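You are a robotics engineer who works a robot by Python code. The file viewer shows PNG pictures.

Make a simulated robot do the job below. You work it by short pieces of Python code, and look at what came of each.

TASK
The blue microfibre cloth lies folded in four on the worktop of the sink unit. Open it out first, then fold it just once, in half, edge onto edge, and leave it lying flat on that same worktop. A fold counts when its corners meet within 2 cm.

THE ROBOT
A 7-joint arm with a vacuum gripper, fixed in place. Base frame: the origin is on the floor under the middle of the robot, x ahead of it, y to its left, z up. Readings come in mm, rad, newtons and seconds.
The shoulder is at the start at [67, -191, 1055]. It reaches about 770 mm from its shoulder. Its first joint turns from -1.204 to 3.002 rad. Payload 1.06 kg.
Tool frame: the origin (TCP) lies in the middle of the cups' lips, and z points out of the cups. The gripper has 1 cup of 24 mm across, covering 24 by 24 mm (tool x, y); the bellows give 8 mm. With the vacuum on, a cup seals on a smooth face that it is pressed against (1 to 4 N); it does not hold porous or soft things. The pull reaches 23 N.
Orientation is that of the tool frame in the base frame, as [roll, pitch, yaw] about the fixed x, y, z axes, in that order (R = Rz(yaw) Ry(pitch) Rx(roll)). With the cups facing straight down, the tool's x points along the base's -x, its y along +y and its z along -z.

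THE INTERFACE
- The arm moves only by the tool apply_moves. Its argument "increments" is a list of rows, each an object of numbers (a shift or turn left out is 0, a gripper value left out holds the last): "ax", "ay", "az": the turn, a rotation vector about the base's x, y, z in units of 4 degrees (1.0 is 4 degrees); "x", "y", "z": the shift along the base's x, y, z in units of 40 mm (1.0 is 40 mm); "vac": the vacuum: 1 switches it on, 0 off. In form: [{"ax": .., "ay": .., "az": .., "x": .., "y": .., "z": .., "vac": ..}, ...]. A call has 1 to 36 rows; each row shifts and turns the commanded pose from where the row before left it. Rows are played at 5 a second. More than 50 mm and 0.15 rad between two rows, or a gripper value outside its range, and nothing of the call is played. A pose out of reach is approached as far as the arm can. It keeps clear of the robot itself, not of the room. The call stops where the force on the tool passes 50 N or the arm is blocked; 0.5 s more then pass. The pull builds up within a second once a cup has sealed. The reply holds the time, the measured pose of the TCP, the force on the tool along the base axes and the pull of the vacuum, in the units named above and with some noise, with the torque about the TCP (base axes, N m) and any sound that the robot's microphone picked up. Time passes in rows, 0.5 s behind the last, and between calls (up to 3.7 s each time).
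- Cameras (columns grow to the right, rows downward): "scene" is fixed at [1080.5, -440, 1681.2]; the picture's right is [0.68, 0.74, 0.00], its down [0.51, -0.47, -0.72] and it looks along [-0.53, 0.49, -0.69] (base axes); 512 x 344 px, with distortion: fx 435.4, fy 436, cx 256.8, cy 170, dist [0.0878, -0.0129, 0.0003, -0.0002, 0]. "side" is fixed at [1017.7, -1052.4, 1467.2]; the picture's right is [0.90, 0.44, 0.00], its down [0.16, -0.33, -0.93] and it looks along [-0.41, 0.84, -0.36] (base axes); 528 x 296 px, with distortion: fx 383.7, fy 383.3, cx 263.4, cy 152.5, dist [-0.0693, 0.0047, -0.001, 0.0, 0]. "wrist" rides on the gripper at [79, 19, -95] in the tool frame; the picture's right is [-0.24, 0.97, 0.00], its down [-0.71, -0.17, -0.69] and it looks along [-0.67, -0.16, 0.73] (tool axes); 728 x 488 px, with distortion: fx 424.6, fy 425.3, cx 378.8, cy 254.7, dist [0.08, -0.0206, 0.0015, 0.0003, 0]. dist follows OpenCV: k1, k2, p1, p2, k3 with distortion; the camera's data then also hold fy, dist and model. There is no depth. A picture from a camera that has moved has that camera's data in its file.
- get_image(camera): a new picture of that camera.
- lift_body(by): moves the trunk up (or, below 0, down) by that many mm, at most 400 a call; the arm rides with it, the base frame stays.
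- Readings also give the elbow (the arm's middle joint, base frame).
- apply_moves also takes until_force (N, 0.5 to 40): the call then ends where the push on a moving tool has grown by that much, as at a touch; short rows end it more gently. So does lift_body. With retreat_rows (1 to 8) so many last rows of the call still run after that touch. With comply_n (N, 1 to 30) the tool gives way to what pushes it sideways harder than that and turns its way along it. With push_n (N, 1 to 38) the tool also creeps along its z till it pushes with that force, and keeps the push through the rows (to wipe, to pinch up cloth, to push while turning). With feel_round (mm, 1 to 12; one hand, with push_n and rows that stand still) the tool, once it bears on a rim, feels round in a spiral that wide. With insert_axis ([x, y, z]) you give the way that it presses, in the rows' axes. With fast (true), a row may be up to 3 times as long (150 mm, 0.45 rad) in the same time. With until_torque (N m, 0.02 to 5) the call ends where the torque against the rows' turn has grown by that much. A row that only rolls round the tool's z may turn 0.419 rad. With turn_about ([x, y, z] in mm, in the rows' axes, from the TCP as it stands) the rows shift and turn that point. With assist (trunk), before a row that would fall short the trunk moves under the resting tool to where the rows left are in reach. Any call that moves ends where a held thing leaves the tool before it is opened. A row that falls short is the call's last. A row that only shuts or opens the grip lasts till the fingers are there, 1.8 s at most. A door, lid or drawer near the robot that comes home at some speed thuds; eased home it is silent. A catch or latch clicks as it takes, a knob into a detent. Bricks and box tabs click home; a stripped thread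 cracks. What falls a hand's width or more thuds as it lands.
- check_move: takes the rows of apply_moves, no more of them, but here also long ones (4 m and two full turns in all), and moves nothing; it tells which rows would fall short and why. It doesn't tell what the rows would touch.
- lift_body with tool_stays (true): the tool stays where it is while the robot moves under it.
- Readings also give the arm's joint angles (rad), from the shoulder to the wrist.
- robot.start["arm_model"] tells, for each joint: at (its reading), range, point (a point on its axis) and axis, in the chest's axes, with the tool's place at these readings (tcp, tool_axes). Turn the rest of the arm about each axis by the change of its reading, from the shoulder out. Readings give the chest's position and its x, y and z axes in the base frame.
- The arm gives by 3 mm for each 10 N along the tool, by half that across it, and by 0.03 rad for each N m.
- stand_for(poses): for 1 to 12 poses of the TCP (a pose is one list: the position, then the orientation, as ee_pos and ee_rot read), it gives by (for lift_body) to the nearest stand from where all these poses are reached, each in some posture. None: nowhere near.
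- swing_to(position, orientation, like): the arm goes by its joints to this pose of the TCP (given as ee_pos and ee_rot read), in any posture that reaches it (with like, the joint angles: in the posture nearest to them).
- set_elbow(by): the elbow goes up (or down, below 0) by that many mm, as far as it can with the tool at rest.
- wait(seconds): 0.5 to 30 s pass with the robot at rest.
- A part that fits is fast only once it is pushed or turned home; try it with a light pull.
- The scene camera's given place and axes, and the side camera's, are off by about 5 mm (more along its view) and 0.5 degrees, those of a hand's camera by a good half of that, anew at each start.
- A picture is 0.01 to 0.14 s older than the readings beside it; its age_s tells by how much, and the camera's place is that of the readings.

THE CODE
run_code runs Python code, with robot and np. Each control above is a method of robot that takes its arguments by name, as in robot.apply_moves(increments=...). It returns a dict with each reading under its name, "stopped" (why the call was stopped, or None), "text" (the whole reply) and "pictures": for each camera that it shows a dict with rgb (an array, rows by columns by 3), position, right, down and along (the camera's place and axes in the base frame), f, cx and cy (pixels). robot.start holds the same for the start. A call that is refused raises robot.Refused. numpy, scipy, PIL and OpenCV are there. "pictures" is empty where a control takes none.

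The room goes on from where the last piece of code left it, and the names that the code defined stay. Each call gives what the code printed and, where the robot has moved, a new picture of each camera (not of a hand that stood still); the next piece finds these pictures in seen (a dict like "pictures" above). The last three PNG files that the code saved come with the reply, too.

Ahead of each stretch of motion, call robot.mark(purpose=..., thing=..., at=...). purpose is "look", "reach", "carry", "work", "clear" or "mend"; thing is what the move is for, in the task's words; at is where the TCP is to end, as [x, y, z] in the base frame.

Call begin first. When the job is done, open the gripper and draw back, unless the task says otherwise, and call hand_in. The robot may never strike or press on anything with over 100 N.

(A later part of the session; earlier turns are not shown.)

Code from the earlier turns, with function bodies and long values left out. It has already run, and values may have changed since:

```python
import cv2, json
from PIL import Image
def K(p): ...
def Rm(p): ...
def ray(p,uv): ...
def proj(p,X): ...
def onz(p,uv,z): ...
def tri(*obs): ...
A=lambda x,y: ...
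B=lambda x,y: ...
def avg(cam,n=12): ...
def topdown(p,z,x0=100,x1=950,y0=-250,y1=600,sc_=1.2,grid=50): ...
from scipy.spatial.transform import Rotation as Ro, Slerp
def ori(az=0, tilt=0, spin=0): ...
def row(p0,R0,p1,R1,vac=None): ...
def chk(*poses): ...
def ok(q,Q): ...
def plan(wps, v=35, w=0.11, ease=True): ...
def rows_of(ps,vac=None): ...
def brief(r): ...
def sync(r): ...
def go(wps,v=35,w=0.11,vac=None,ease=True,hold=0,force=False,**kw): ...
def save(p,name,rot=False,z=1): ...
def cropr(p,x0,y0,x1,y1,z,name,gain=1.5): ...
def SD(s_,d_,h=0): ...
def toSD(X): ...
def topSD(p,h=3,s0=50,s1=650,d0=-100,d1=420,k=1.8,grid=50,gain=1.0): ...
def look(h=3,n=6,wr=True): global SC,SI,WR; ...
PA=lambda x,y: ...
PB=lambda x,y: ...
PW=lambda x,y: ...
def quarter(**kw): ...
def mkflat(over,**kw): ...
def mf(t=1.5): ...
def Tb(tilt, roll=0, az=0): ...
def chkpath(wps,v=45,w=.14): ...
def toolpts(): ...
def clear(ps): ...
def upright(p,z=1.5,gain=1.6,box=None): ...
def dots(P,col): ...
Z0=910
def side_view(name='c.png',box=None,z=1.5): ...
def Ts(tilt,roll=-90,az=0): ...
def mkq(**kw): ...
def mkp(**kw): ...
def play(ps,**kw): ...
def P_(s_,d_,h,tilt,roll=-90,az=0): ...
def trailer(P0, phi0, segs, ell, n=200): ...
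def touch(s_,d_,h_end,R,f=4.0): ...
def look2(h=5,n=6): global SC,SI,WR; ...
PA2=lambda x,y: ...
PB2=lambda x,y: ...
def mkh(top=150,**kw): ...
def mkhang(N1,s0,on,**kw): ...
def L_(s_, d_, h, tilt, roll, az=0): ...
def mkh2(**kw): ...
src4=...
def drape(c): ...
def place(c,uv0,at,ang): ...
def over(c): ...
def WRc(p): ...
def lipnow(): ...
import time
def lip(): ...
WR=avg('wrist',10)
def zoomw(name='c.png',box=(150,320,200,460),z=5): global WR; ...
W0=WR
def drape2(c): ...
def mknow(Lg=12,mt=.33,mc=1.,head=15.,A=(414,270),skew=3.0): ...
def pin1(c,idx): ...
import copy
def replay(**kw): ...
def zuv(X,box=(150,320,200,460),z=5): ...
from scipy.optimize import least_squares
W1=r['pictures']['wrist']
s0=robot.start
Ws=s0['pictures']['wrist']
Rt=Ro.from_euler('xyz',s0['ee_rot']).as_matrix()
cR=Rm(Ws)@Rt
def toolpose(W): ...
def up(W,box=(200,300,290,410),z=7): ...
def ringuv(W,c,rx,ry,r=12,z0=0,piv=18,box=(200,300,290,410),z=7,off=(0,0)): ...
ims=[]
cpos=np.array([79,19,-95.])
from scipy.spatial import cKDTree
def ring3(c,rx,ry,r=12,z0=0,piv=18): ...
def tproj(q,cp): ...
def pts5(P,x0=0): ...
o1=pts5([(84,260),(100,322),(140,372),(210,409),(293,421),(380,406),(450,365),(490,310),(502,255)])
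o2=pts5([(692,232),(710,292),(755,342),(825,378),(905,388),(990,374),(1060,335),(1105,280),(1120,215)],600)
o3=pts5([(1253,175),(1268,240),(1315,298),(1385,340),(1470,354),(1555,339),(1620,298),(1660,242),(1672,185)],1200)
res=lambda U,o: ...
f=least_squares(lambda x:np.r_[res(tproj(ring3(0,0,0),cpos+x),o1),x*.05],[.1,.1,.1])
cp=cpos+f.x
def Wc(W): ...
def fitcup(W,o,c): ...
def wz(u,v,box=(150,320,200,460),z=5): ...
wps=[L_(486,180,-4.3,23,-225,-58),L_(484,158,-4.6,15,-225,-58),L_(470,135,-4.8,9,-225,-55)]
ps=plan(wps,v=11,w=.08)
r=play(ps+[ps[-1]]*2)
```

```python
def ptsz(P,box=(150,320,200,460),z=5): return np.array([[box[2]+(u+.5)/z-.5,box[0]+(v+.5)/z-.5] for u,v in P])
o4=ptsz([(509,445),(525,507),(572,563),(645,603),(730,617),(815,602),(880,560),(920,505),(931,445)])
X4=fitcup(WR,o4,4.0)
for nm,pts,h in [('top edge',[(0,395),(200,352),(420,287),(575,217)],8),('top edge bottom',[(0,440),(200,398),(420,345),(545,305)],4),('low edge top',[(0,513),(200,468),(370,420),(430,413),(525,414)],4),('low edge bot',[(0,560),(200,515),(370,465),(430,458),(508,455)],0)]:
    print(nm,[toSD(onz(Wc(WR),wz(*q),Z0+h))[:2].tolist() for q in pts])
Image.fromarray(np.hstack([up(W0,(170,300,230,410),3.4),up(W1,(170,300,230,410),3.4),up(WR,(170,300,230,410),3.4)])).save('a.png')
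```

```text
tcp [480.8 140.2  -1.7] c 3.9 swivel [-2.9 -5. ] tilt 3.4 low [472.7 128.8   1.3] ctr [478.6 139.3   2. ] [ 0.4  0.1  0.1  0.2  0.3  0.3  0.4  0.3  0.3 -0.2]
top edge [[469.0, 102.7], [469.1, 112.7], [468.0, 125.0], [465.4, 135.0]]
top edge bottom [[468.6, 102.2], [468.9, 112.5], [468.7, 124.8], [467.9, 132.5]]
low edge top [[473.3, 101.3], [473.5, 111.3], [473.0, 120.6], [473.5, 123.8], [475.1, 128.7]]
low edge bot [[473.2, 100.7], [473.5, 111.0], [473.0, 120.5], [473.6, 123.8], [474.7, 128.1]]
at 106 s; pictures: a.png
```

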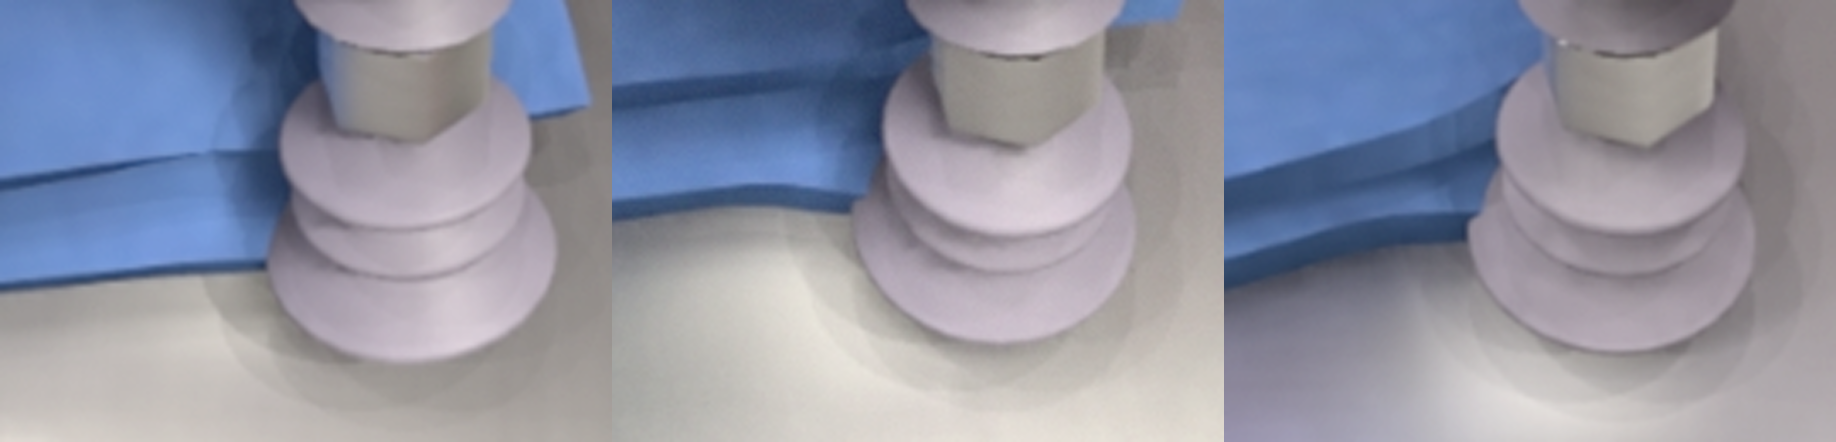

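```python
wps=[L_(440,108,-5,9,-225,-42),L_(395,72,-5,9,-225,-26),L_(352,40,-5,9,-225,-12)]
print(chkpath(wps))
ps=plan(wps,v=12,w=.09)
robot.mark(purpose='work',thing='open out the cloth',at=list(map(float,wps[-1][0])))
r=play(ps+[ps[-1]]*2)
if r:
    print(lip());look2(4);zoomw();W5=WR
```

```text
every row is in reach
{'stopped': None, 'time_s': 109.2, 'ee_pos': [439.2, 53.3, 909.5], 'ee_rot': [-3.024, -0.103, -0.216], 'contact_force': [0.0, 0.1, 2.5], 'pull': 0.2, 'joint angles': [2.063, 0.243, -1.415, 1.529, -1.693, 1.595, 1.484], 'elbow': [362.4, -234.1, 1053.1]}
  > mean force: [0.43, -0.47, 2.62]
  > joints allow a turn about the tool's z of: [1.571, -4.363]
at [354.2  49.1  -0.5]
[352.4  37.4  -2.4]
at 113 s; pictures: scene, wrist, side, a.png, b.png, c.png
```

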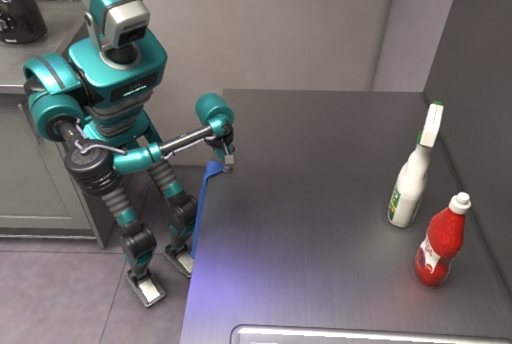

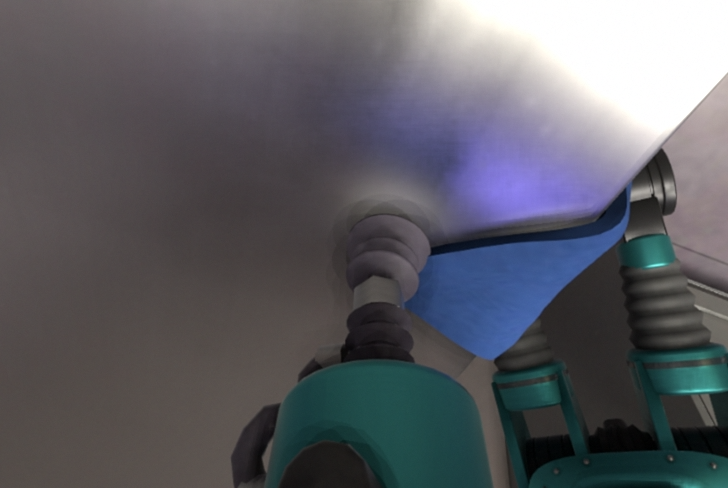

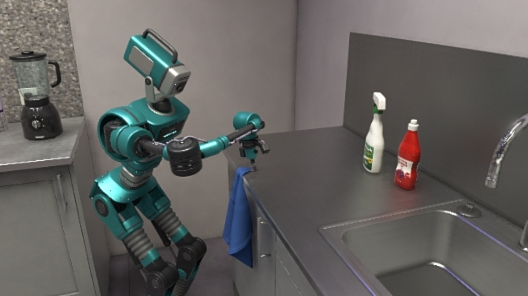

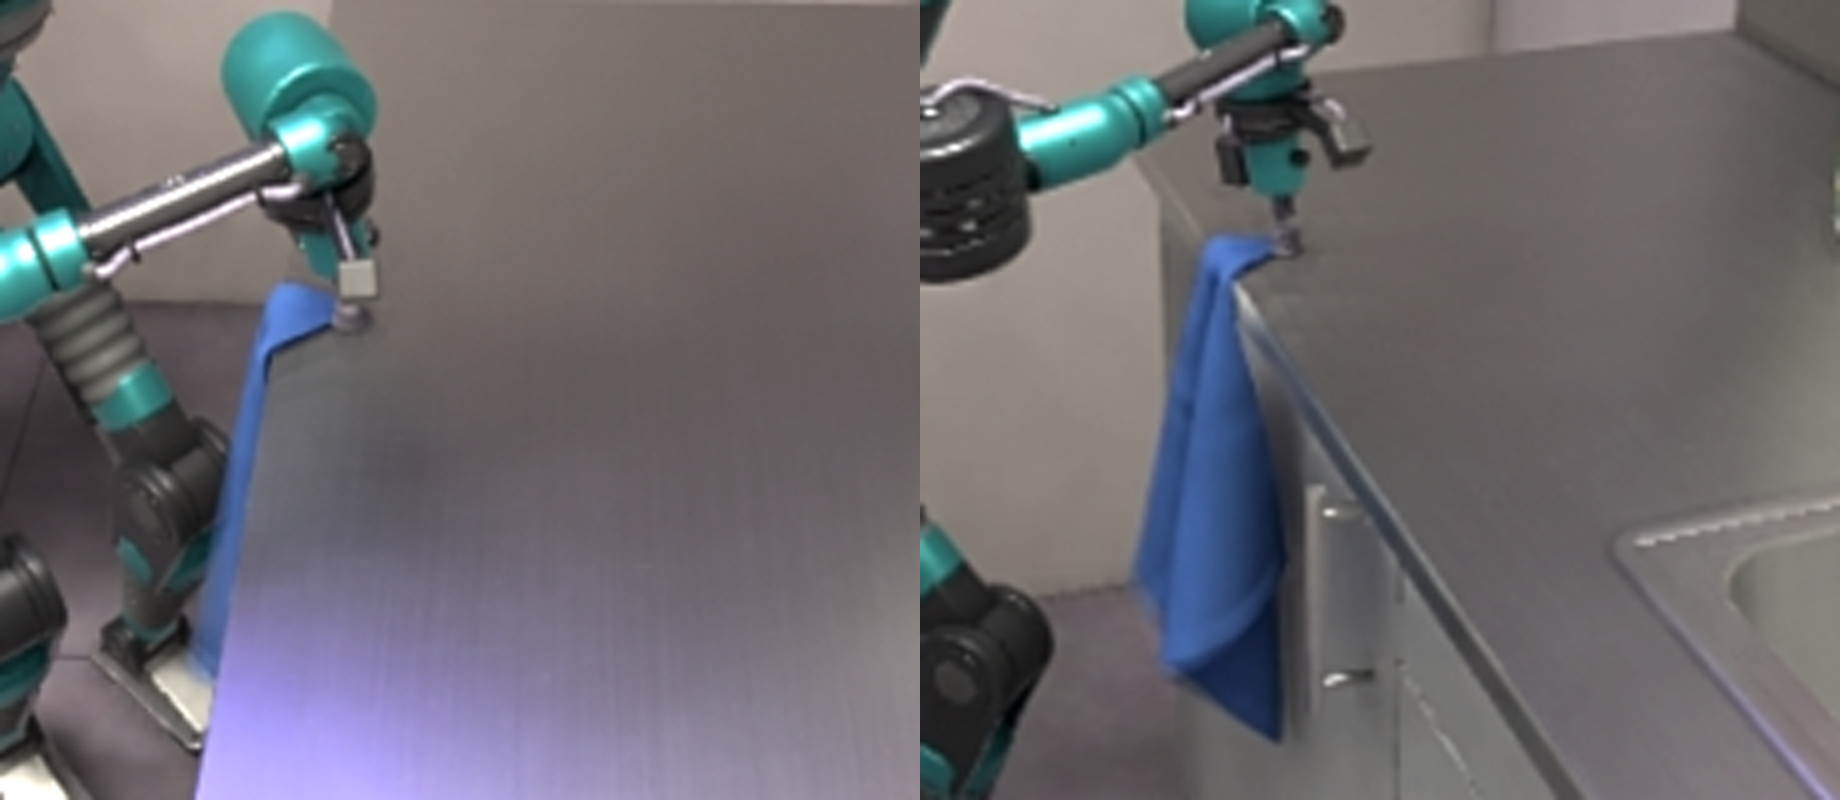

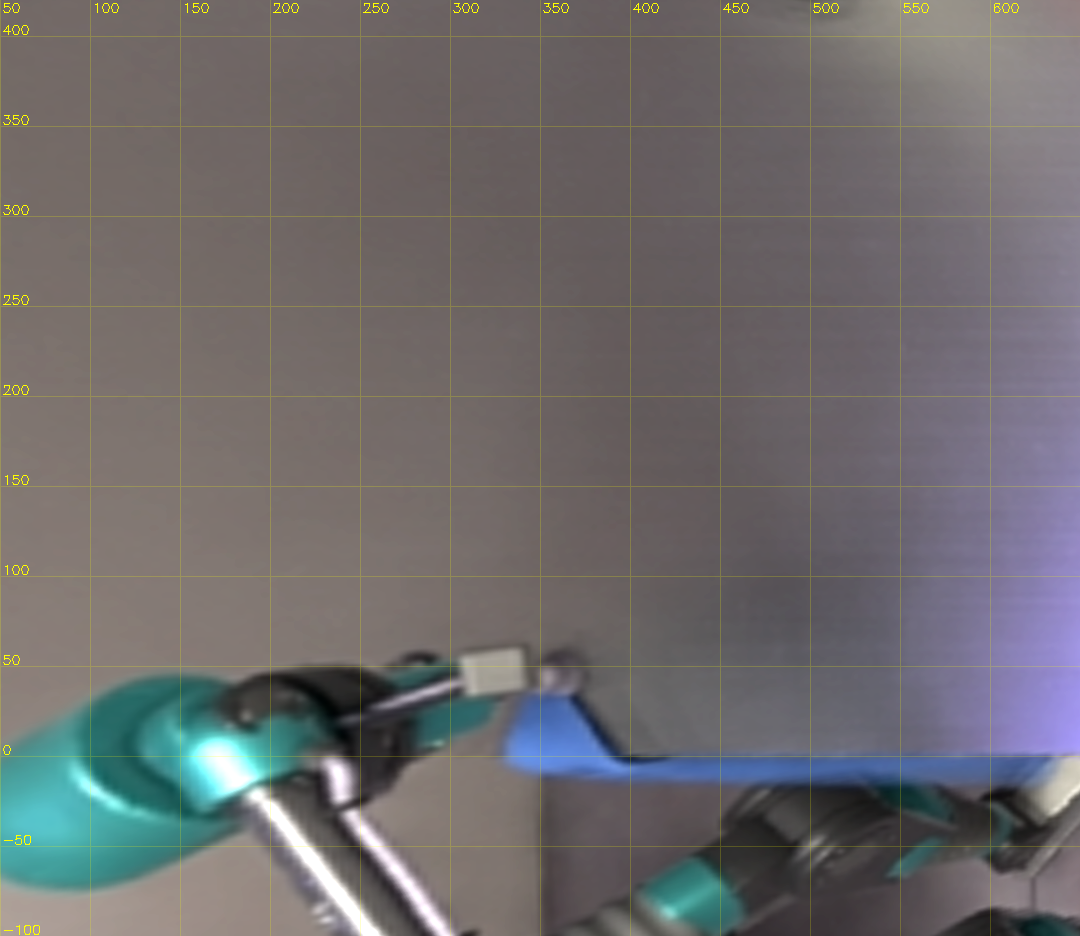

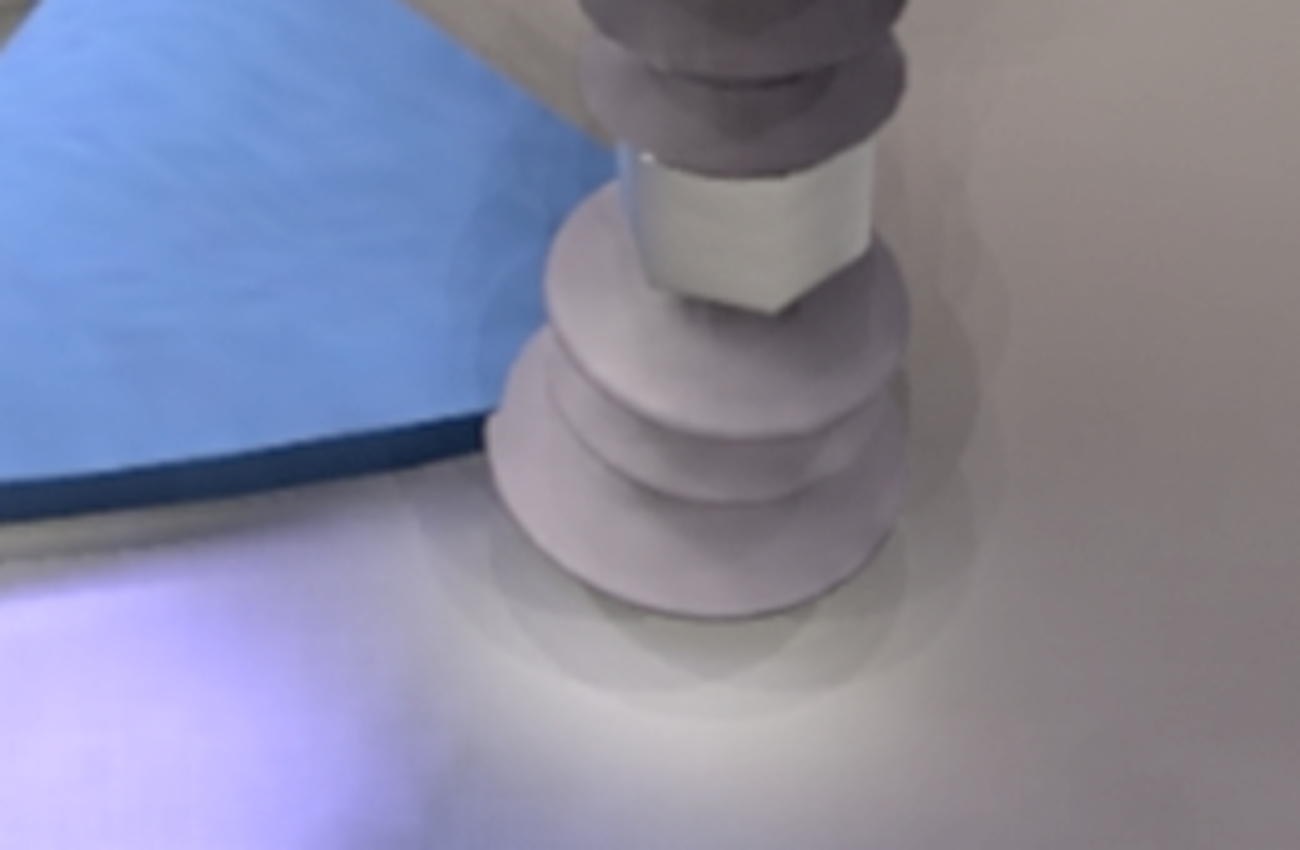

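```python
o5=ptsz([(486,432),(503,497),(550,556),(625,601),(715,617),(800,600),(862,560),(898,510),(908,440)])
X5=fitcup(W5,o5,4.0)
for nm,pts,h in [('edge top',[(0,483),(200,460),(370,432),(495,410)],4),('edge bot',[(0,522),(200,498),(370,472),(485,450)],0),('far edge',[(400,0),(500,65),(615,145)],4)]:
    print(nm,[toSD(onz(Wc(W5),wz(*q),Z0+h))[:2].tolist() for q in pts])
SI=avg('side',10);SC=avg('scene',6)
b=cv2.resize(np.clip((SI['rgb'][150:280,205:290]/255.)**.8*255*1.3,0,255).astype('u1'),None,fx=7,fy=7,interpolation=cv2.INTER_CUBIC)
a=cv2.resize(np.clip((SC['rgb'][150:280,170:255]/255.)**.8*255*1.3,0,255).astype('u1'),None,fx=7,fy=7,interpolation=cv2.INTER_CUBIC)
Image.fromarray(np.hstack([a,b])).save('a.png');zoomw()
```

```text
tcp [354.6  49.8  -2.2] c 3.8 swivel [-6.6 -6. ] tilt 0.0 low [364.8  40.9   1.3] ctr [354.1  46.4   1.3] [ 0.1  0.1  0.1  0.4  0.4  0.1  0.5  0.1  0.5 -0.3]
edge top [[374.7, 15.6], [369.2, 23.7], [363.7, 30.7], [359.4, 36.0]]
edge bot [[374.5, 14.9], [368.8, 23.2], [363.4, 30.5], [359.2, 35.6]]
far edge [[331.4, 17.2], [333.9, 25.2], [337.1, 34.2]]
at 113 s; pictures: a.png, c.png
```

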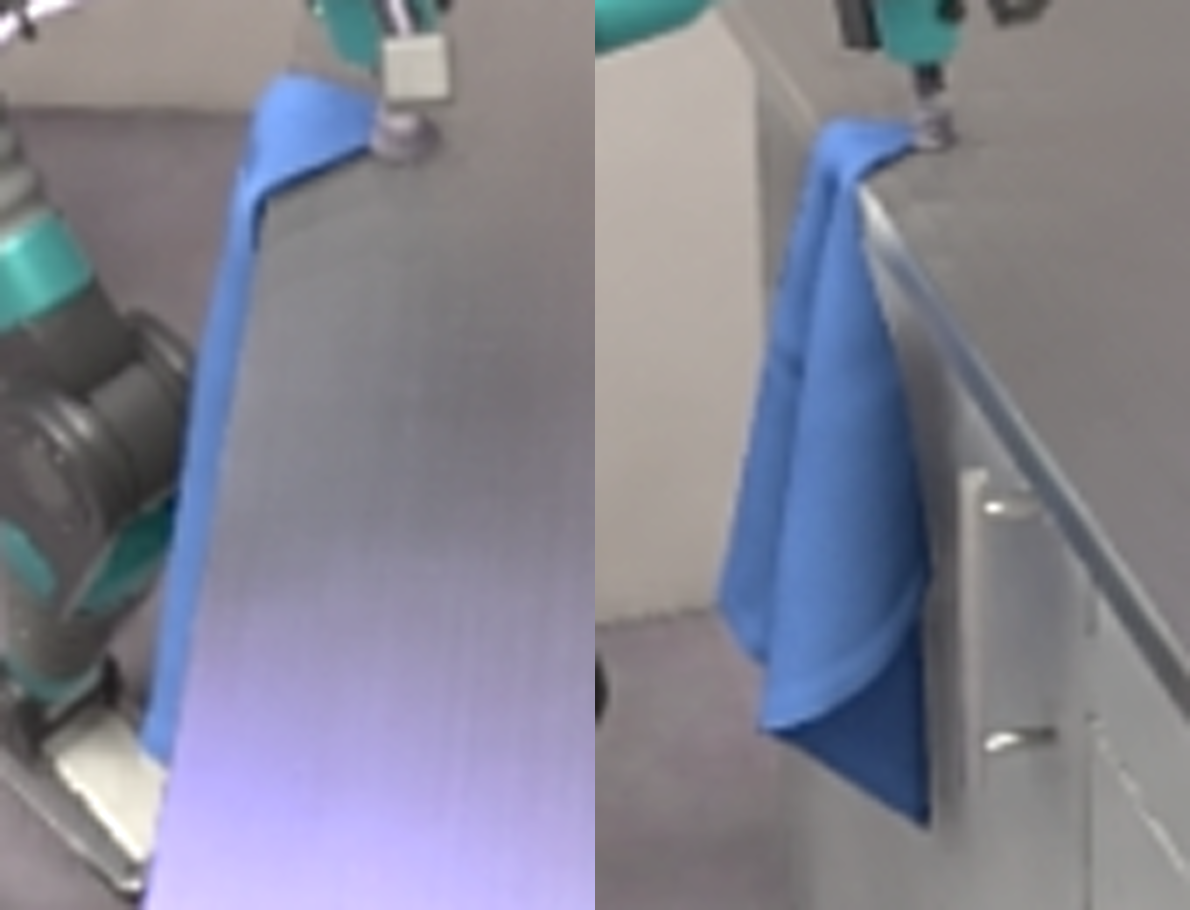

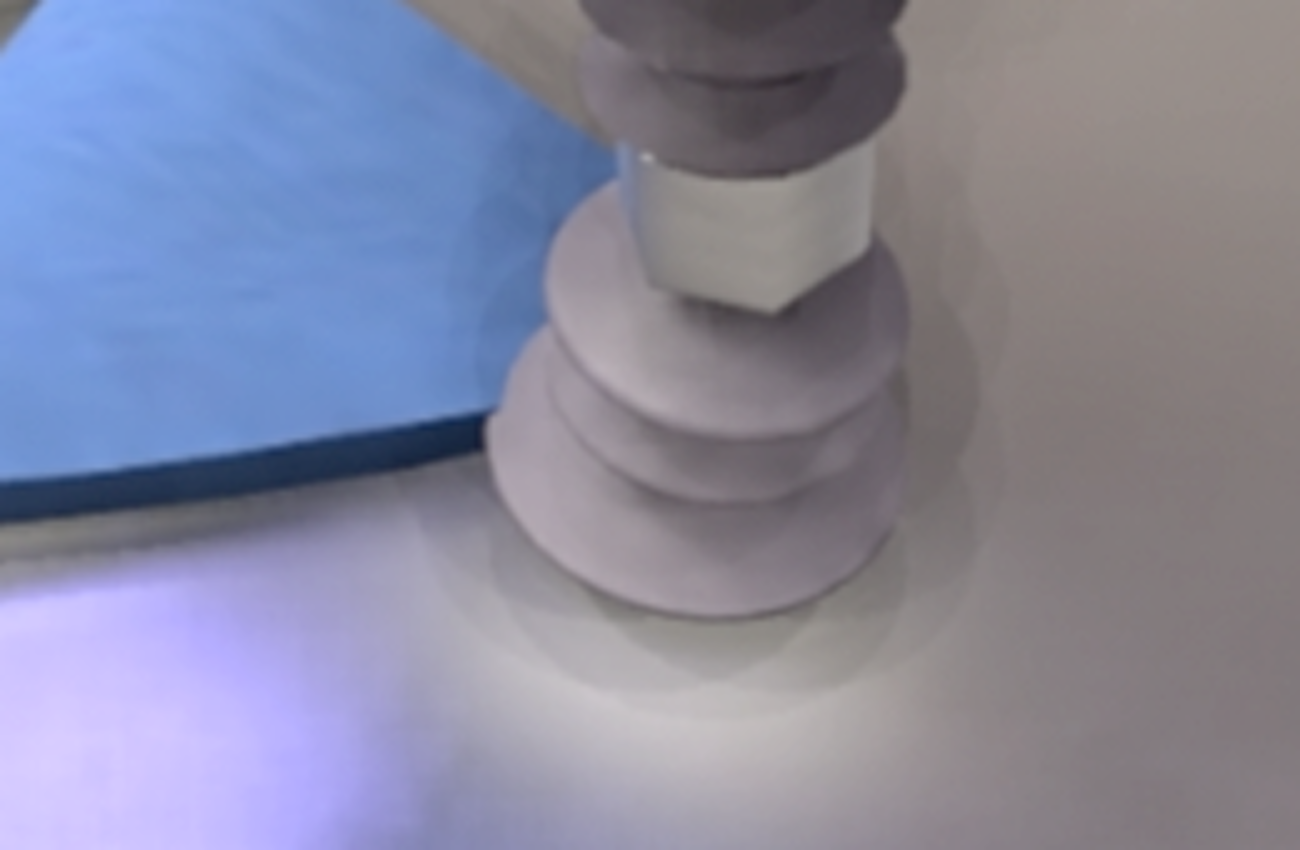

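```python
i=src4.index("        Rm=R.as_matrix();R0=s.R.as_matrix()");print(src4[i:i+900])
src5=src4.replace("def bend(s,c):\n","def bend(s,c):\n        if s.lin: return c*s.B\n")
src5=src5.replace("s.F=[]\n","s.F=[];s.lin=False;s.soft=.15;s.mu2=.6;s.damp=2.;s.self=True\n",1)
src5=src5.replace("(1-3*dt)","(1-s.damp*dt)")
src5=src5.replace("if s.k%6==0:s.cand()","if s.k%10==0:s.cand()")
src5=src5.replace("pen=pen[k];r=(Z-X)[k];r-=n*dot(r,n)[:,None]\n            Z[k]+=",
 "pen=pen[k];r=(Z-X)[k];rn=dot(r,n);r-=n*rn[:,None];w2=9810/s.soft*dt*dt;pen=np.maximum(np.clip(pen*w2-rn*min(1,1.5*w2**.5),0,pen),pen-4*s.soft)\n            Z[k]+=")
src5=src5.replace("c=n*pen[:,None]-r*np.minimum(1,s.mu*pen/","c=n*pen[:,None]-r*np.minimum(1,np.where(q[:,2]>-19,s.mu,s.mu2)*pen/")
g5={};exec(src5,g5);Cloth5=g5['Cloth']
def mknow(Lg=12,mt=.33,mc=1.,head=15.,A=(414,270),skew=3.0,lin=False,dt=.0008,shear=1):
    c=Cloth5(N=17,L=320,th=4.,mt=mt,mc=mc,mu=1.6,shear=shear,dt=dt,Lg=Lg);c.lin=lin
    a=np.radians(skew);R2=np.array([[np.cos(a),-np.sin(a)],[np.sin(a),np.cos(a)]])
    c.x[...,:2]=(c.uv-160)@R2
    c.fold(0,-1.5,9,-1)
    a=np.radians(head+skew);R2=np.array([[np.cos(a),-np.sin(a)],[np.sin(a),np.cos(a)]])
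    c.x[...,:2]=(c.x[...,:2]-c.x[-1,-1,:2])@R2.T+A
    drape2(c);c.move(t=.4,snap=0);return c
t0=time.time()
cs=[replay(Lg=12,mc=1.),replay(Lg=12,mc=.4),replay(Lg=12,mc=.6,lin=True),replay(Lg=9,mc=.6),replay(Lg=15,mc=.6,lin=True)]
print(time.time()-t0)
Image.fromarray(np.vstack([np.hstack([c.draw(c.frames[-1],v,W=360,c=(380,100,-20),k=.8) for c in cs]) for v in((-25,30),(-90,89.9))])).save('a.png')
```

```text
Rm=R.as_matrix();R0=s.R.as_matrix()
        if s.pin is None:
            q=(Z-p)@Rm;near=(q[:,2]<18)&(np.hypot(q[:,0],q[:,1])<62)
            if near.any():
                sp=s.sp[near[s.sp[:,0]]];S=(Z[sp[:,0]]+Z[sp[:,1]])/2;q=(S-p)@Rm;d,n=tool_sdf(q);pen=s.th/2-d;k=pen>0
                if k.any():
                    sp,q,n,pen=sp[k],q[k],n[k]@Rm.T,np.minimum(pen[k],1.5);D=Z-X
                    r=(D[sp[:,0]]+D[sp[:,1]])/2-(S[k]-(q@R0.T+s.p));r-=n*dot(r,n)[:,None]
                    c=n*pen[:,None]-r*np.minimum(1,s.mu*pen/(nrm(r)+1e-9))[:,None];cnt=np.bincount(sp.ravel(),minlength=M)
                    c/=((cnt[sp[:,0]]+cnt[sp[:,1]])/2)[:,None]
                    for q in range(3):Z[:,q]+=np.bincount(sp.ravel(),np.repeat(c[:,q],2),M)
        e=np.stack([10-Z[:,1],np.abs(Z[:,2]+25)-15],1);pe=np.maximum(e,0);o=nrm(pe);d=o+np.minimum(e.max(1),0)-10;pen=s.th/2-d;k=pen>0
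     
{'Lg': 12, 'mc': 1.0} [[490.0, -14.0, -91.0], [360.0, 194.0, 6.0], [486.0, 4.0, -101.0], [362.0, 199.0, 2.0]] 23.0
{'Lg': 12, 'mc': 0.4} [[490.0, -12.0, -100.0], [375.0, 191.0, 5.0], [491.0, -0.0, -99.0], [361.0, 200.0, 2.0]] 22.0
{'Lg': 12, 'mc': 0.6, 'lin': True} [[491.0, -6.0, -97.0], [371.0, 193.0, 4.0], [491.0, -2.0, -98.0], [361.0, 200.0, 2.0]] 19.0
{'Lg': 9, 'mc': 0.6} [[489.0, -9.0, -101.0], [375.0, 191.0, 5.0], [491.0, -5.0, -99.0], [361.0, 200.0, 2.0]] 22.0
{'Lg': 15, 'mc': 0.6, 'lin': True} [[492.0, -6.0, -97.0], [370.0, 193.0, 4.0], [491.0, -2.0, -99.0], [361.0, 200.0, 2.0]] 18.0
35.046876668930054
at 113 s; pictures: a.png
```

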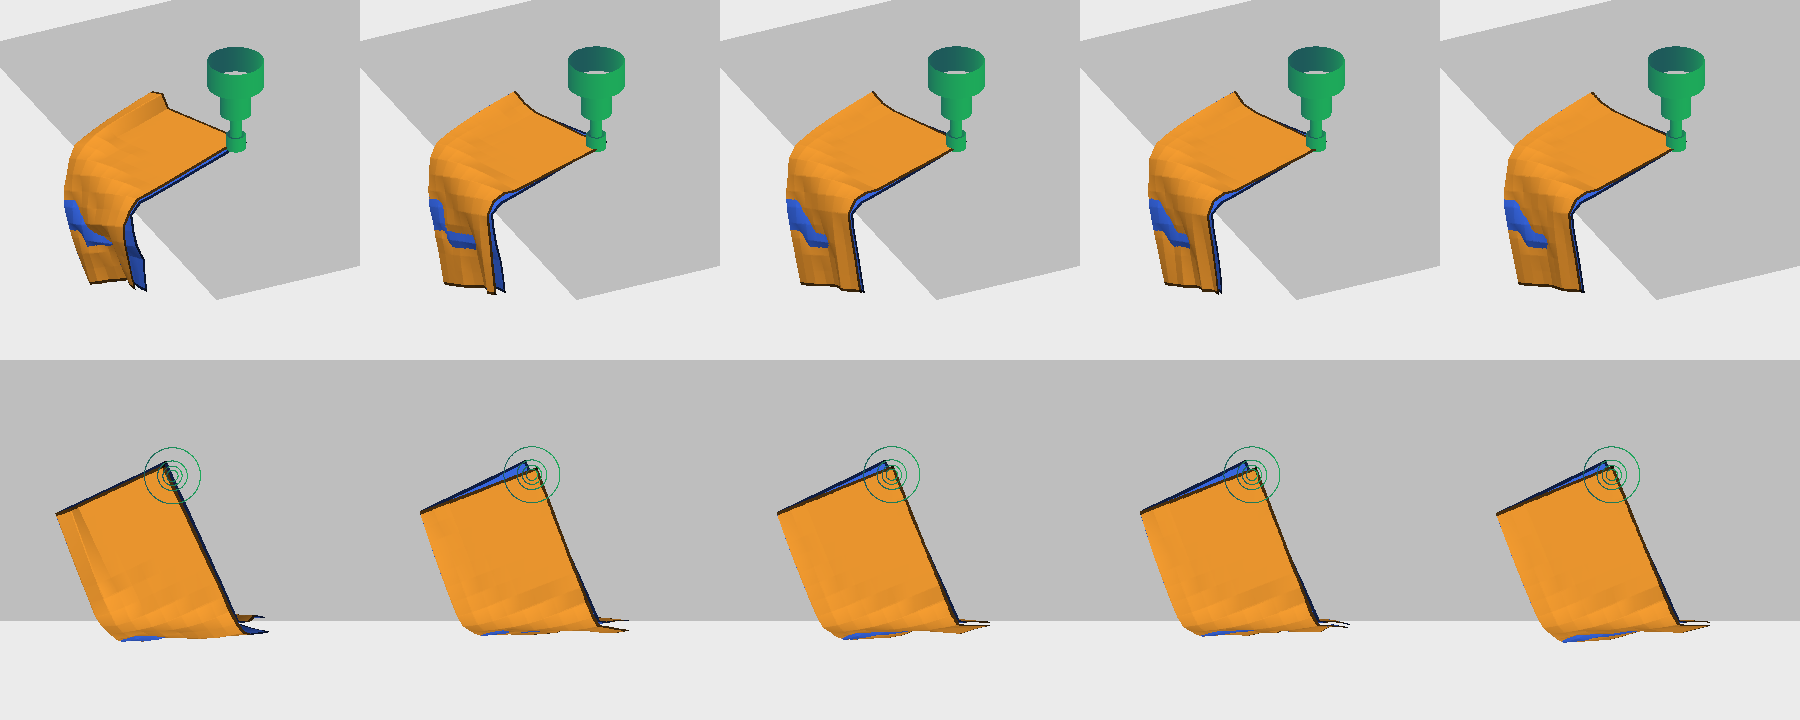

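```python
def replay(dent=2.5,**kw):
    c=mknow(**kw)
    c.put(np.r_[c.x[-1,-2,:2],3],Ts(0,-225,-40));pin1(c,[16*17+15]);p0=c.p.copy()-[0,0,dent];c.move(p0,t=.1);c.snap();c.F=[]
    c.move(p0+[-16,-15,0],Ts(0,-225,-37),v=70);c.move(p0+[-34,-37,0],Ts(0,-225,-34),v=70);c.move(p0+[-50,-64,0],Ts(0,-225,-31),v=70);F=np.array(c.F);c.move(t=.2)
    print(kw,c.corners().tolist(),c.x[...,2].max().round(),[f.mean().round(2) for f in np.array_split(F,6)]);return c
t0=time.time()
cs=[replay(Lg=12,mc=1.,mt=.38),replay(Lg=8,mc=1,mt=.38),replay(Lg=5,mc=1,mt=.38),replay(Lg=8,mc=1,mt=.6),replay(Lg=12,mc=1,mt=.9)]
print(time.time()-t0)
Image.fromarray(np.vstack([np.hstack([c.draw(c.frames[-1],v,W=360,c=(380,100,-20),k=.8) for c in cs]) for v in((-25,30),(-90,89.9))])).save('a.png')
```

```text
{'Lg': 12, 'mc': 1.0, 'mt': 0.38} [[491.0, -20.0, -89.0], [376.0, 204.0, 15.0], [489.0, -5.0, -96.0], [373.0, 202.0, 1.0]] 27.0 [np.float64(0.03), np.float64(0.03), np.float64(0.03), np.float64(0.03), np.float64(0.03), np.float64(0.03)]
{'Lg': 8, 'mc': 1, 'mt': 0.38} [[487.0, -14.0, -86.0], [377.0, 205.0, 18.0], [484.0, -4.0, -97.0], [378.0, 200.0, 1.0]] 28.0 [np.float64(0.03), np.float64(0.03), np.float64(0.03), np.float64(0.03), np.float64(0.04), np.float64(0.04)]
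{'Lg': 5, 'mc': 1, 'mt': 0.38} [[496.0, -8.0, -95.0], [367.0, 193.0, 4.0], [498.0, -4.0, -93.0], [360.0, 200.0, 2.0]] 24.0 [np.float64(0.03), np.float64(0.03), np.float64(0.03), np.float64(0.03), np.float64(0.03), np.float64(0.03)]
{'Lg': 8, 'mc': 1, 'mt': 0.6} [[497.0, -8.0, -69.0], [371.0, 217.0, 19.0], [496.0, -13.0, -72.0], [379.0, 203.0, 1.0]] 29.0 [np.float64(0.03), np.float64(0.03), np.float64(0.04), np.float64(0.1), np.float64(0.07), np.float64(0.05)]
{'Lg': 12, 'mc': 1, 'mt': 0.9} [[502.0, -5.0, -22.0], [375.0, 231.0, 2.0], [497.0, -1.0, -43.0], [382.0, 203.0, 1.0]] 54.0 [np.float64(0.03), np.float64(0.04), np.float64(0.09), np.float64(0.03), np.float64(0.03), np.float64(0.09)]
28.580016136169434
at 113 s; pictures: a.png
```

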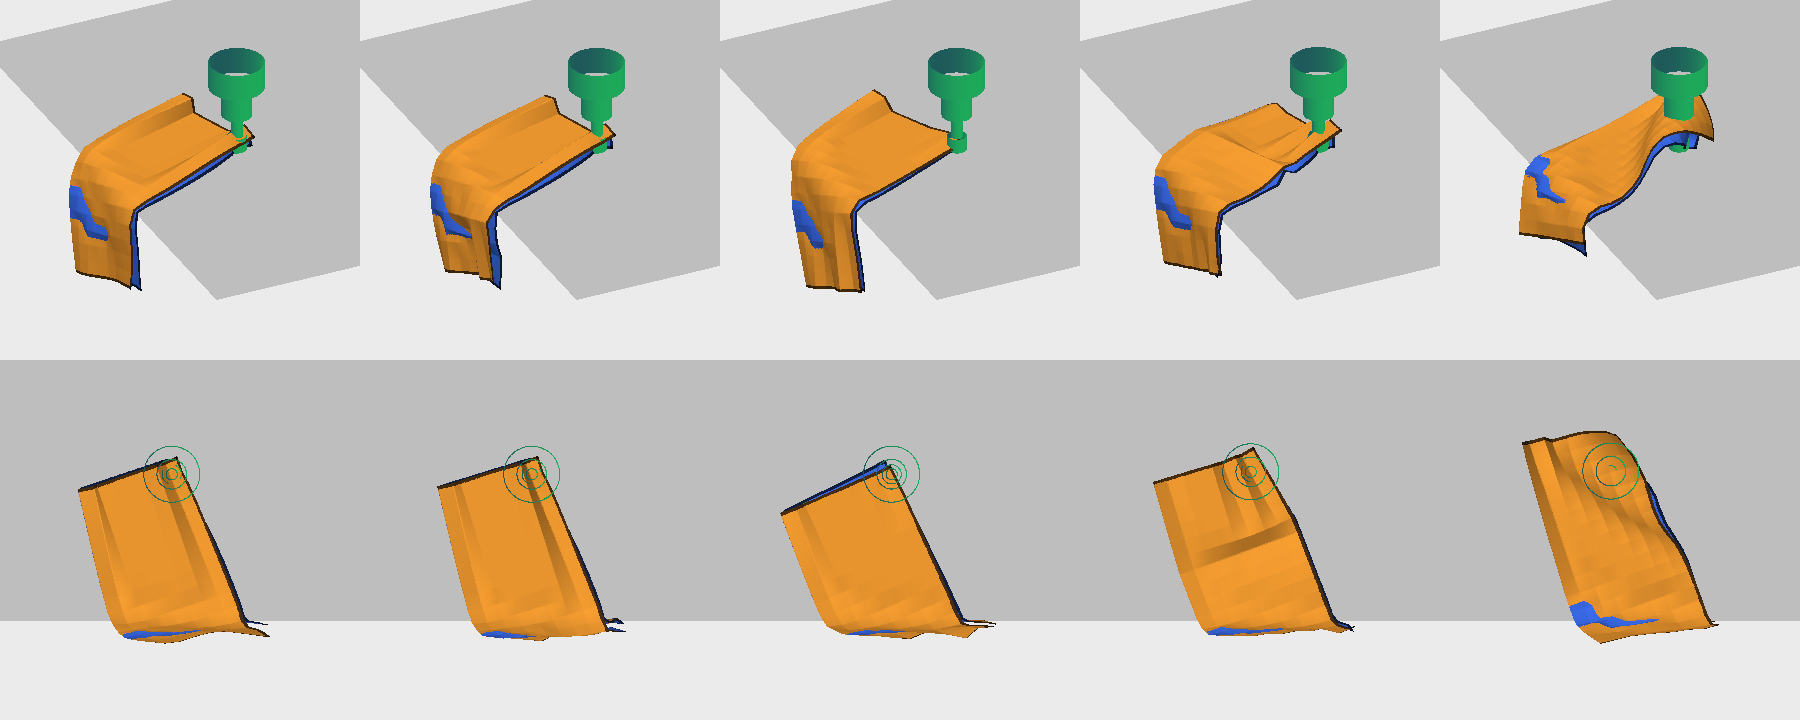

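```python
for mt,Lg in ((.35,12),(.7,12)):
    c=Cloth5(N=17,L=320,th=4.,mt=mt,mc=1,mu=1.6,shear=1,dt=.0008,Lg=Lg);c.x[...,0]+=150;c.x[...,1]+=50;c.move(t=.1)
    c.put(np.r_[c.x[8,-1,:2],3]);pin1(c,[8*17+16]);c.move(c.p+[0,50,0],v=70);F=np.array(c.F);print(mt,[f.mean().round(3) for f in np.array_split(F,6)],np.abs(c.v).mean(axis=(0,1)).round(1),c.v.std(axis=(0,1)).round(1))
    c.F=[];c.move(c.p+[0,-60,0],v=70);F=np.array(c.F);print(mt,[f.mean().round(3) for f in np.array_split(F,6)],c.x[...,2].max())
c=cs[0];print(np.abs(c.v).mean(axis=(0,1)).round(1),c.v.std(axis=(0,1)).round(1))
```

```text
0.35 [np.float64(0.367), np.float64(0.367), np.float64(0.366), np.float64(0.365), np.float64(0.364), np.float64(0.364)] [ 0.1 67.4  0. ] [0.1 0.3 0. ]
0.35 [np.float64(0.342), np.float64(0.38), np.float64(0.384), np.float64(0.367), np.float64(0.354), np.float64(0.353)] 1.9023105626778223
0.7 [np.float64(0.67), np.float64(0.705), np.float64(0.706), np.float64(0.707), np.float64(0.708), np.float64(0.708)] [ 0.3 75.6  0. ] [0.4 0.7 0. ]
0.7 [np.float64(0.61), np.float64(0.682), np.float64(0.703), np.float64(0.718), np.float64(0.719), np.float64(0.713)] 1.902310562728172
[1.1 6.1 1.6] [ 2.3 12.8  2.6]
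at 113 s; pictures: none, as the robot has not moved
```

```python
def mkdia(Lg=12,mt=.35,mc=.7,dt=.0011,lin=False):
    c=Cloth5(N=17,L=320,th=4.,mt=mt,mc=mc,mu=1.6,shear=1,dt=dt,Lg=Lg);c.lin=lin
    place(c,np.array([320,320.]),np.array([345,58.]),45);c.x+=np.random.RandomState(0).randn(*c.x.shape)*.05
    c.put(np.r_[c.x[-1,-2,:2],3],Ts(0,-225,0));pin1(c,[16*17+15,16*17+16]);c.damp=6;c.move(t=1.2);c.damp=2;return c
def ori_(c):
    e=c.x[-1,-1]-c.x[-1,4];f=c.x[-1,-1]-c.x[4,-1];return np.degrees(np.arctan2(-e[0],e[1])).round(1),np.degrees(np.arctan2(-f[0],f[1])).round(1)
t0=time.time();cD=mkdia();print(cD.corners(),cD.p)
def runp(path,c0=None,v=120):
    c=copy.deepcopy(c0 or cD)
    for s_,d_,az in path:
        c.move([s_,d_,3],Ts(0,-225,az),v=v)
    c.move(t=.2,snap=0);print(c.corners().tolist(),ori_(c),round(time.time()-t0));return c
c1=runp([(330,120,3),(300,200,6),(310,270,3),(360,305,-8),(460,312,-25),(560,312,-38)])
c2=runp([(354,150,0),(345,250,3),(300,300,10),(200,300,25),(100,285,40)])
Image.fromarray(np.vstack([c.sheet(views=((-60,40),),n=6,W=300,c=(340,80,-40),k=.45) for c in (c1,c2)]+[c.sheet(views=((-90,89.9),),n=6,W=300,c=(340,120,0),k=.45) for c in (c1,c2)])).save('a.png')
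```

```text
[[ 354.    6. -402.]
 [ 252.   33. -242.]
 [ 496.   -2. -231.]
 [ 345.   58.    2.]] [359.15076084  43.85891748   3.        ]
[[267.0, -2.0, -19.0], [240.0, 303.0, 2.0], [587.0, 12.0, 2.0], [558.0, 332.0, 2.0]] (np.float64(5.3), np.float64(-84.7)) 7
[[394.0, -2.0, -43.0], [74.0, -4.0, -38.0], [399.0, 280.0, 2.0], [80.0, 287.0, 2.0]] (np.float64(88.6), np.float64(-1.1)) 13
at 113 s; pictures: a.png
```

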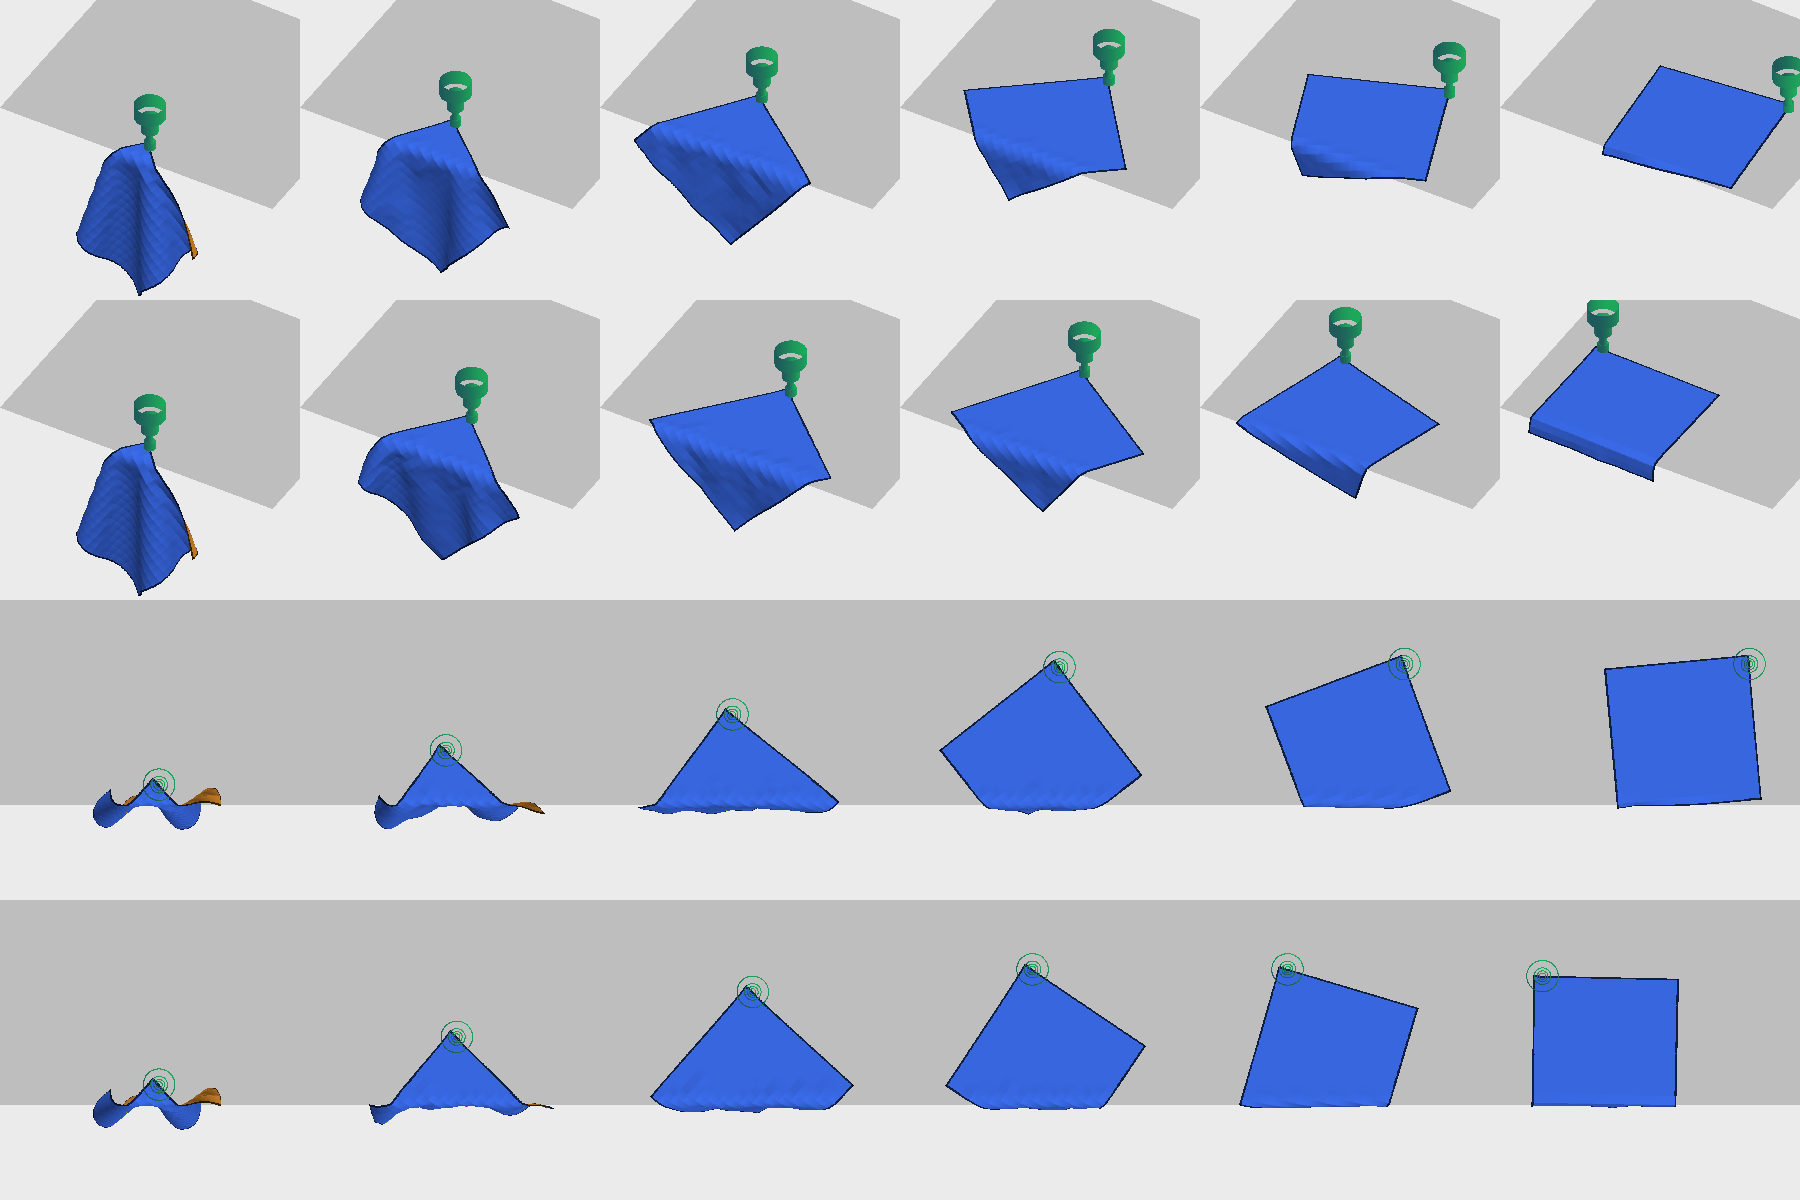

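```python
def mkover(over=65,Lg=12,mt=.35,mc=.7,dt=.001,lin=False,mu=1.6,mu2=.6,s0=220,ang=0):
    c=Cloth5(N=17,L=320,th=4.,mt=mt,mc=mc,mu=mu,shear=1,dt=dt,Lg=Lg);c.lin=lin;c.mu2=mu2
    a=np.radians(ang);R2=np.array([[np.cos(a),-np.sin(a)],[np.sin(a),np.cos(a)]])
    c.x[...,:2]=(c.uv-[160,0])@R2.T+[s0+160,-over];drape2(c);c.x+=np.random.RandomState(1).randn(*c.x.shape)*.03
    c.damp=8;c.move(t=.35,snap=0);c.damp=2;return c
def hook(c,s_,az=0,roll=-90):
    X=c.x.reshape(-1,3);k=np.abs(X[:,0]-s_)<22;hb=X[k,2].min()
    c.put([s_,16,hb-16],Ts(98,roll,az))
    c.move([s_,16,-45],v=100,snap=0);c.move([s_,-6,-38],v=80,snap=0);c.move([s_,-6,10],v=120);return hb
def runH(h=45,end=255,v=150,**kw):
    c=mkover(**kw);hook(c,380)
    c.move([380,35,min(h,40)],Ts(90),v=v);c.move([380,100,h],Ts(86),v=v);c.move([380,170,h],Ts(82),v=v);c.move([380,end,45],Ts(75),v=v)
    print(h,kw,c.corners().tolist(),'mid',c.x[8,0].round(),round(time.time()-t0));return c
t0=time.time()
cs=[runH(45,mc=.4),runH(45,mc=1.),runH(90,mc=.4),runH(90,mc=1.)]
Image.fromarray(np.vstack([c.sheet(views=((-40,40),),n=5,W=360,c=(380,110,0),k=.7) for c in cs])).save('a.png')
```

```text
45 {'mc': 0.4} [[241.0, 205.0, 10.0], [217.0, 260.0, 2.0], [523.0, 192.0, 10.0], [537.0, 263.0, 2.0]] mid [384. 238.  69.] 9
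45 {'mc': 1.0} [[238.0, 215.0, 10.0], [218.0, 264.0, 2.0], [525.0, 197.0, 10.0], [538.0, 267.0, 2.0]] mid [384. 239.  68.] 17
90 {'mc': 0.4} [[239.0, 201.0, 10.0], [220.0, 255.0, 1.0], [513.0, 189.0, 10.0], [540.0, 256.0, 2.0]] mid [377. 239.  74.] 27
90 {'mc': 1.0} [[235.0, 204.0, 10.0], [219.0, 261.0, 2.0], [501.0, 174.0, 10.0], [539.0, 268.0, 2.0]] mid [374. 241.  77.] 36
at 113 s; pictures: a.png
```

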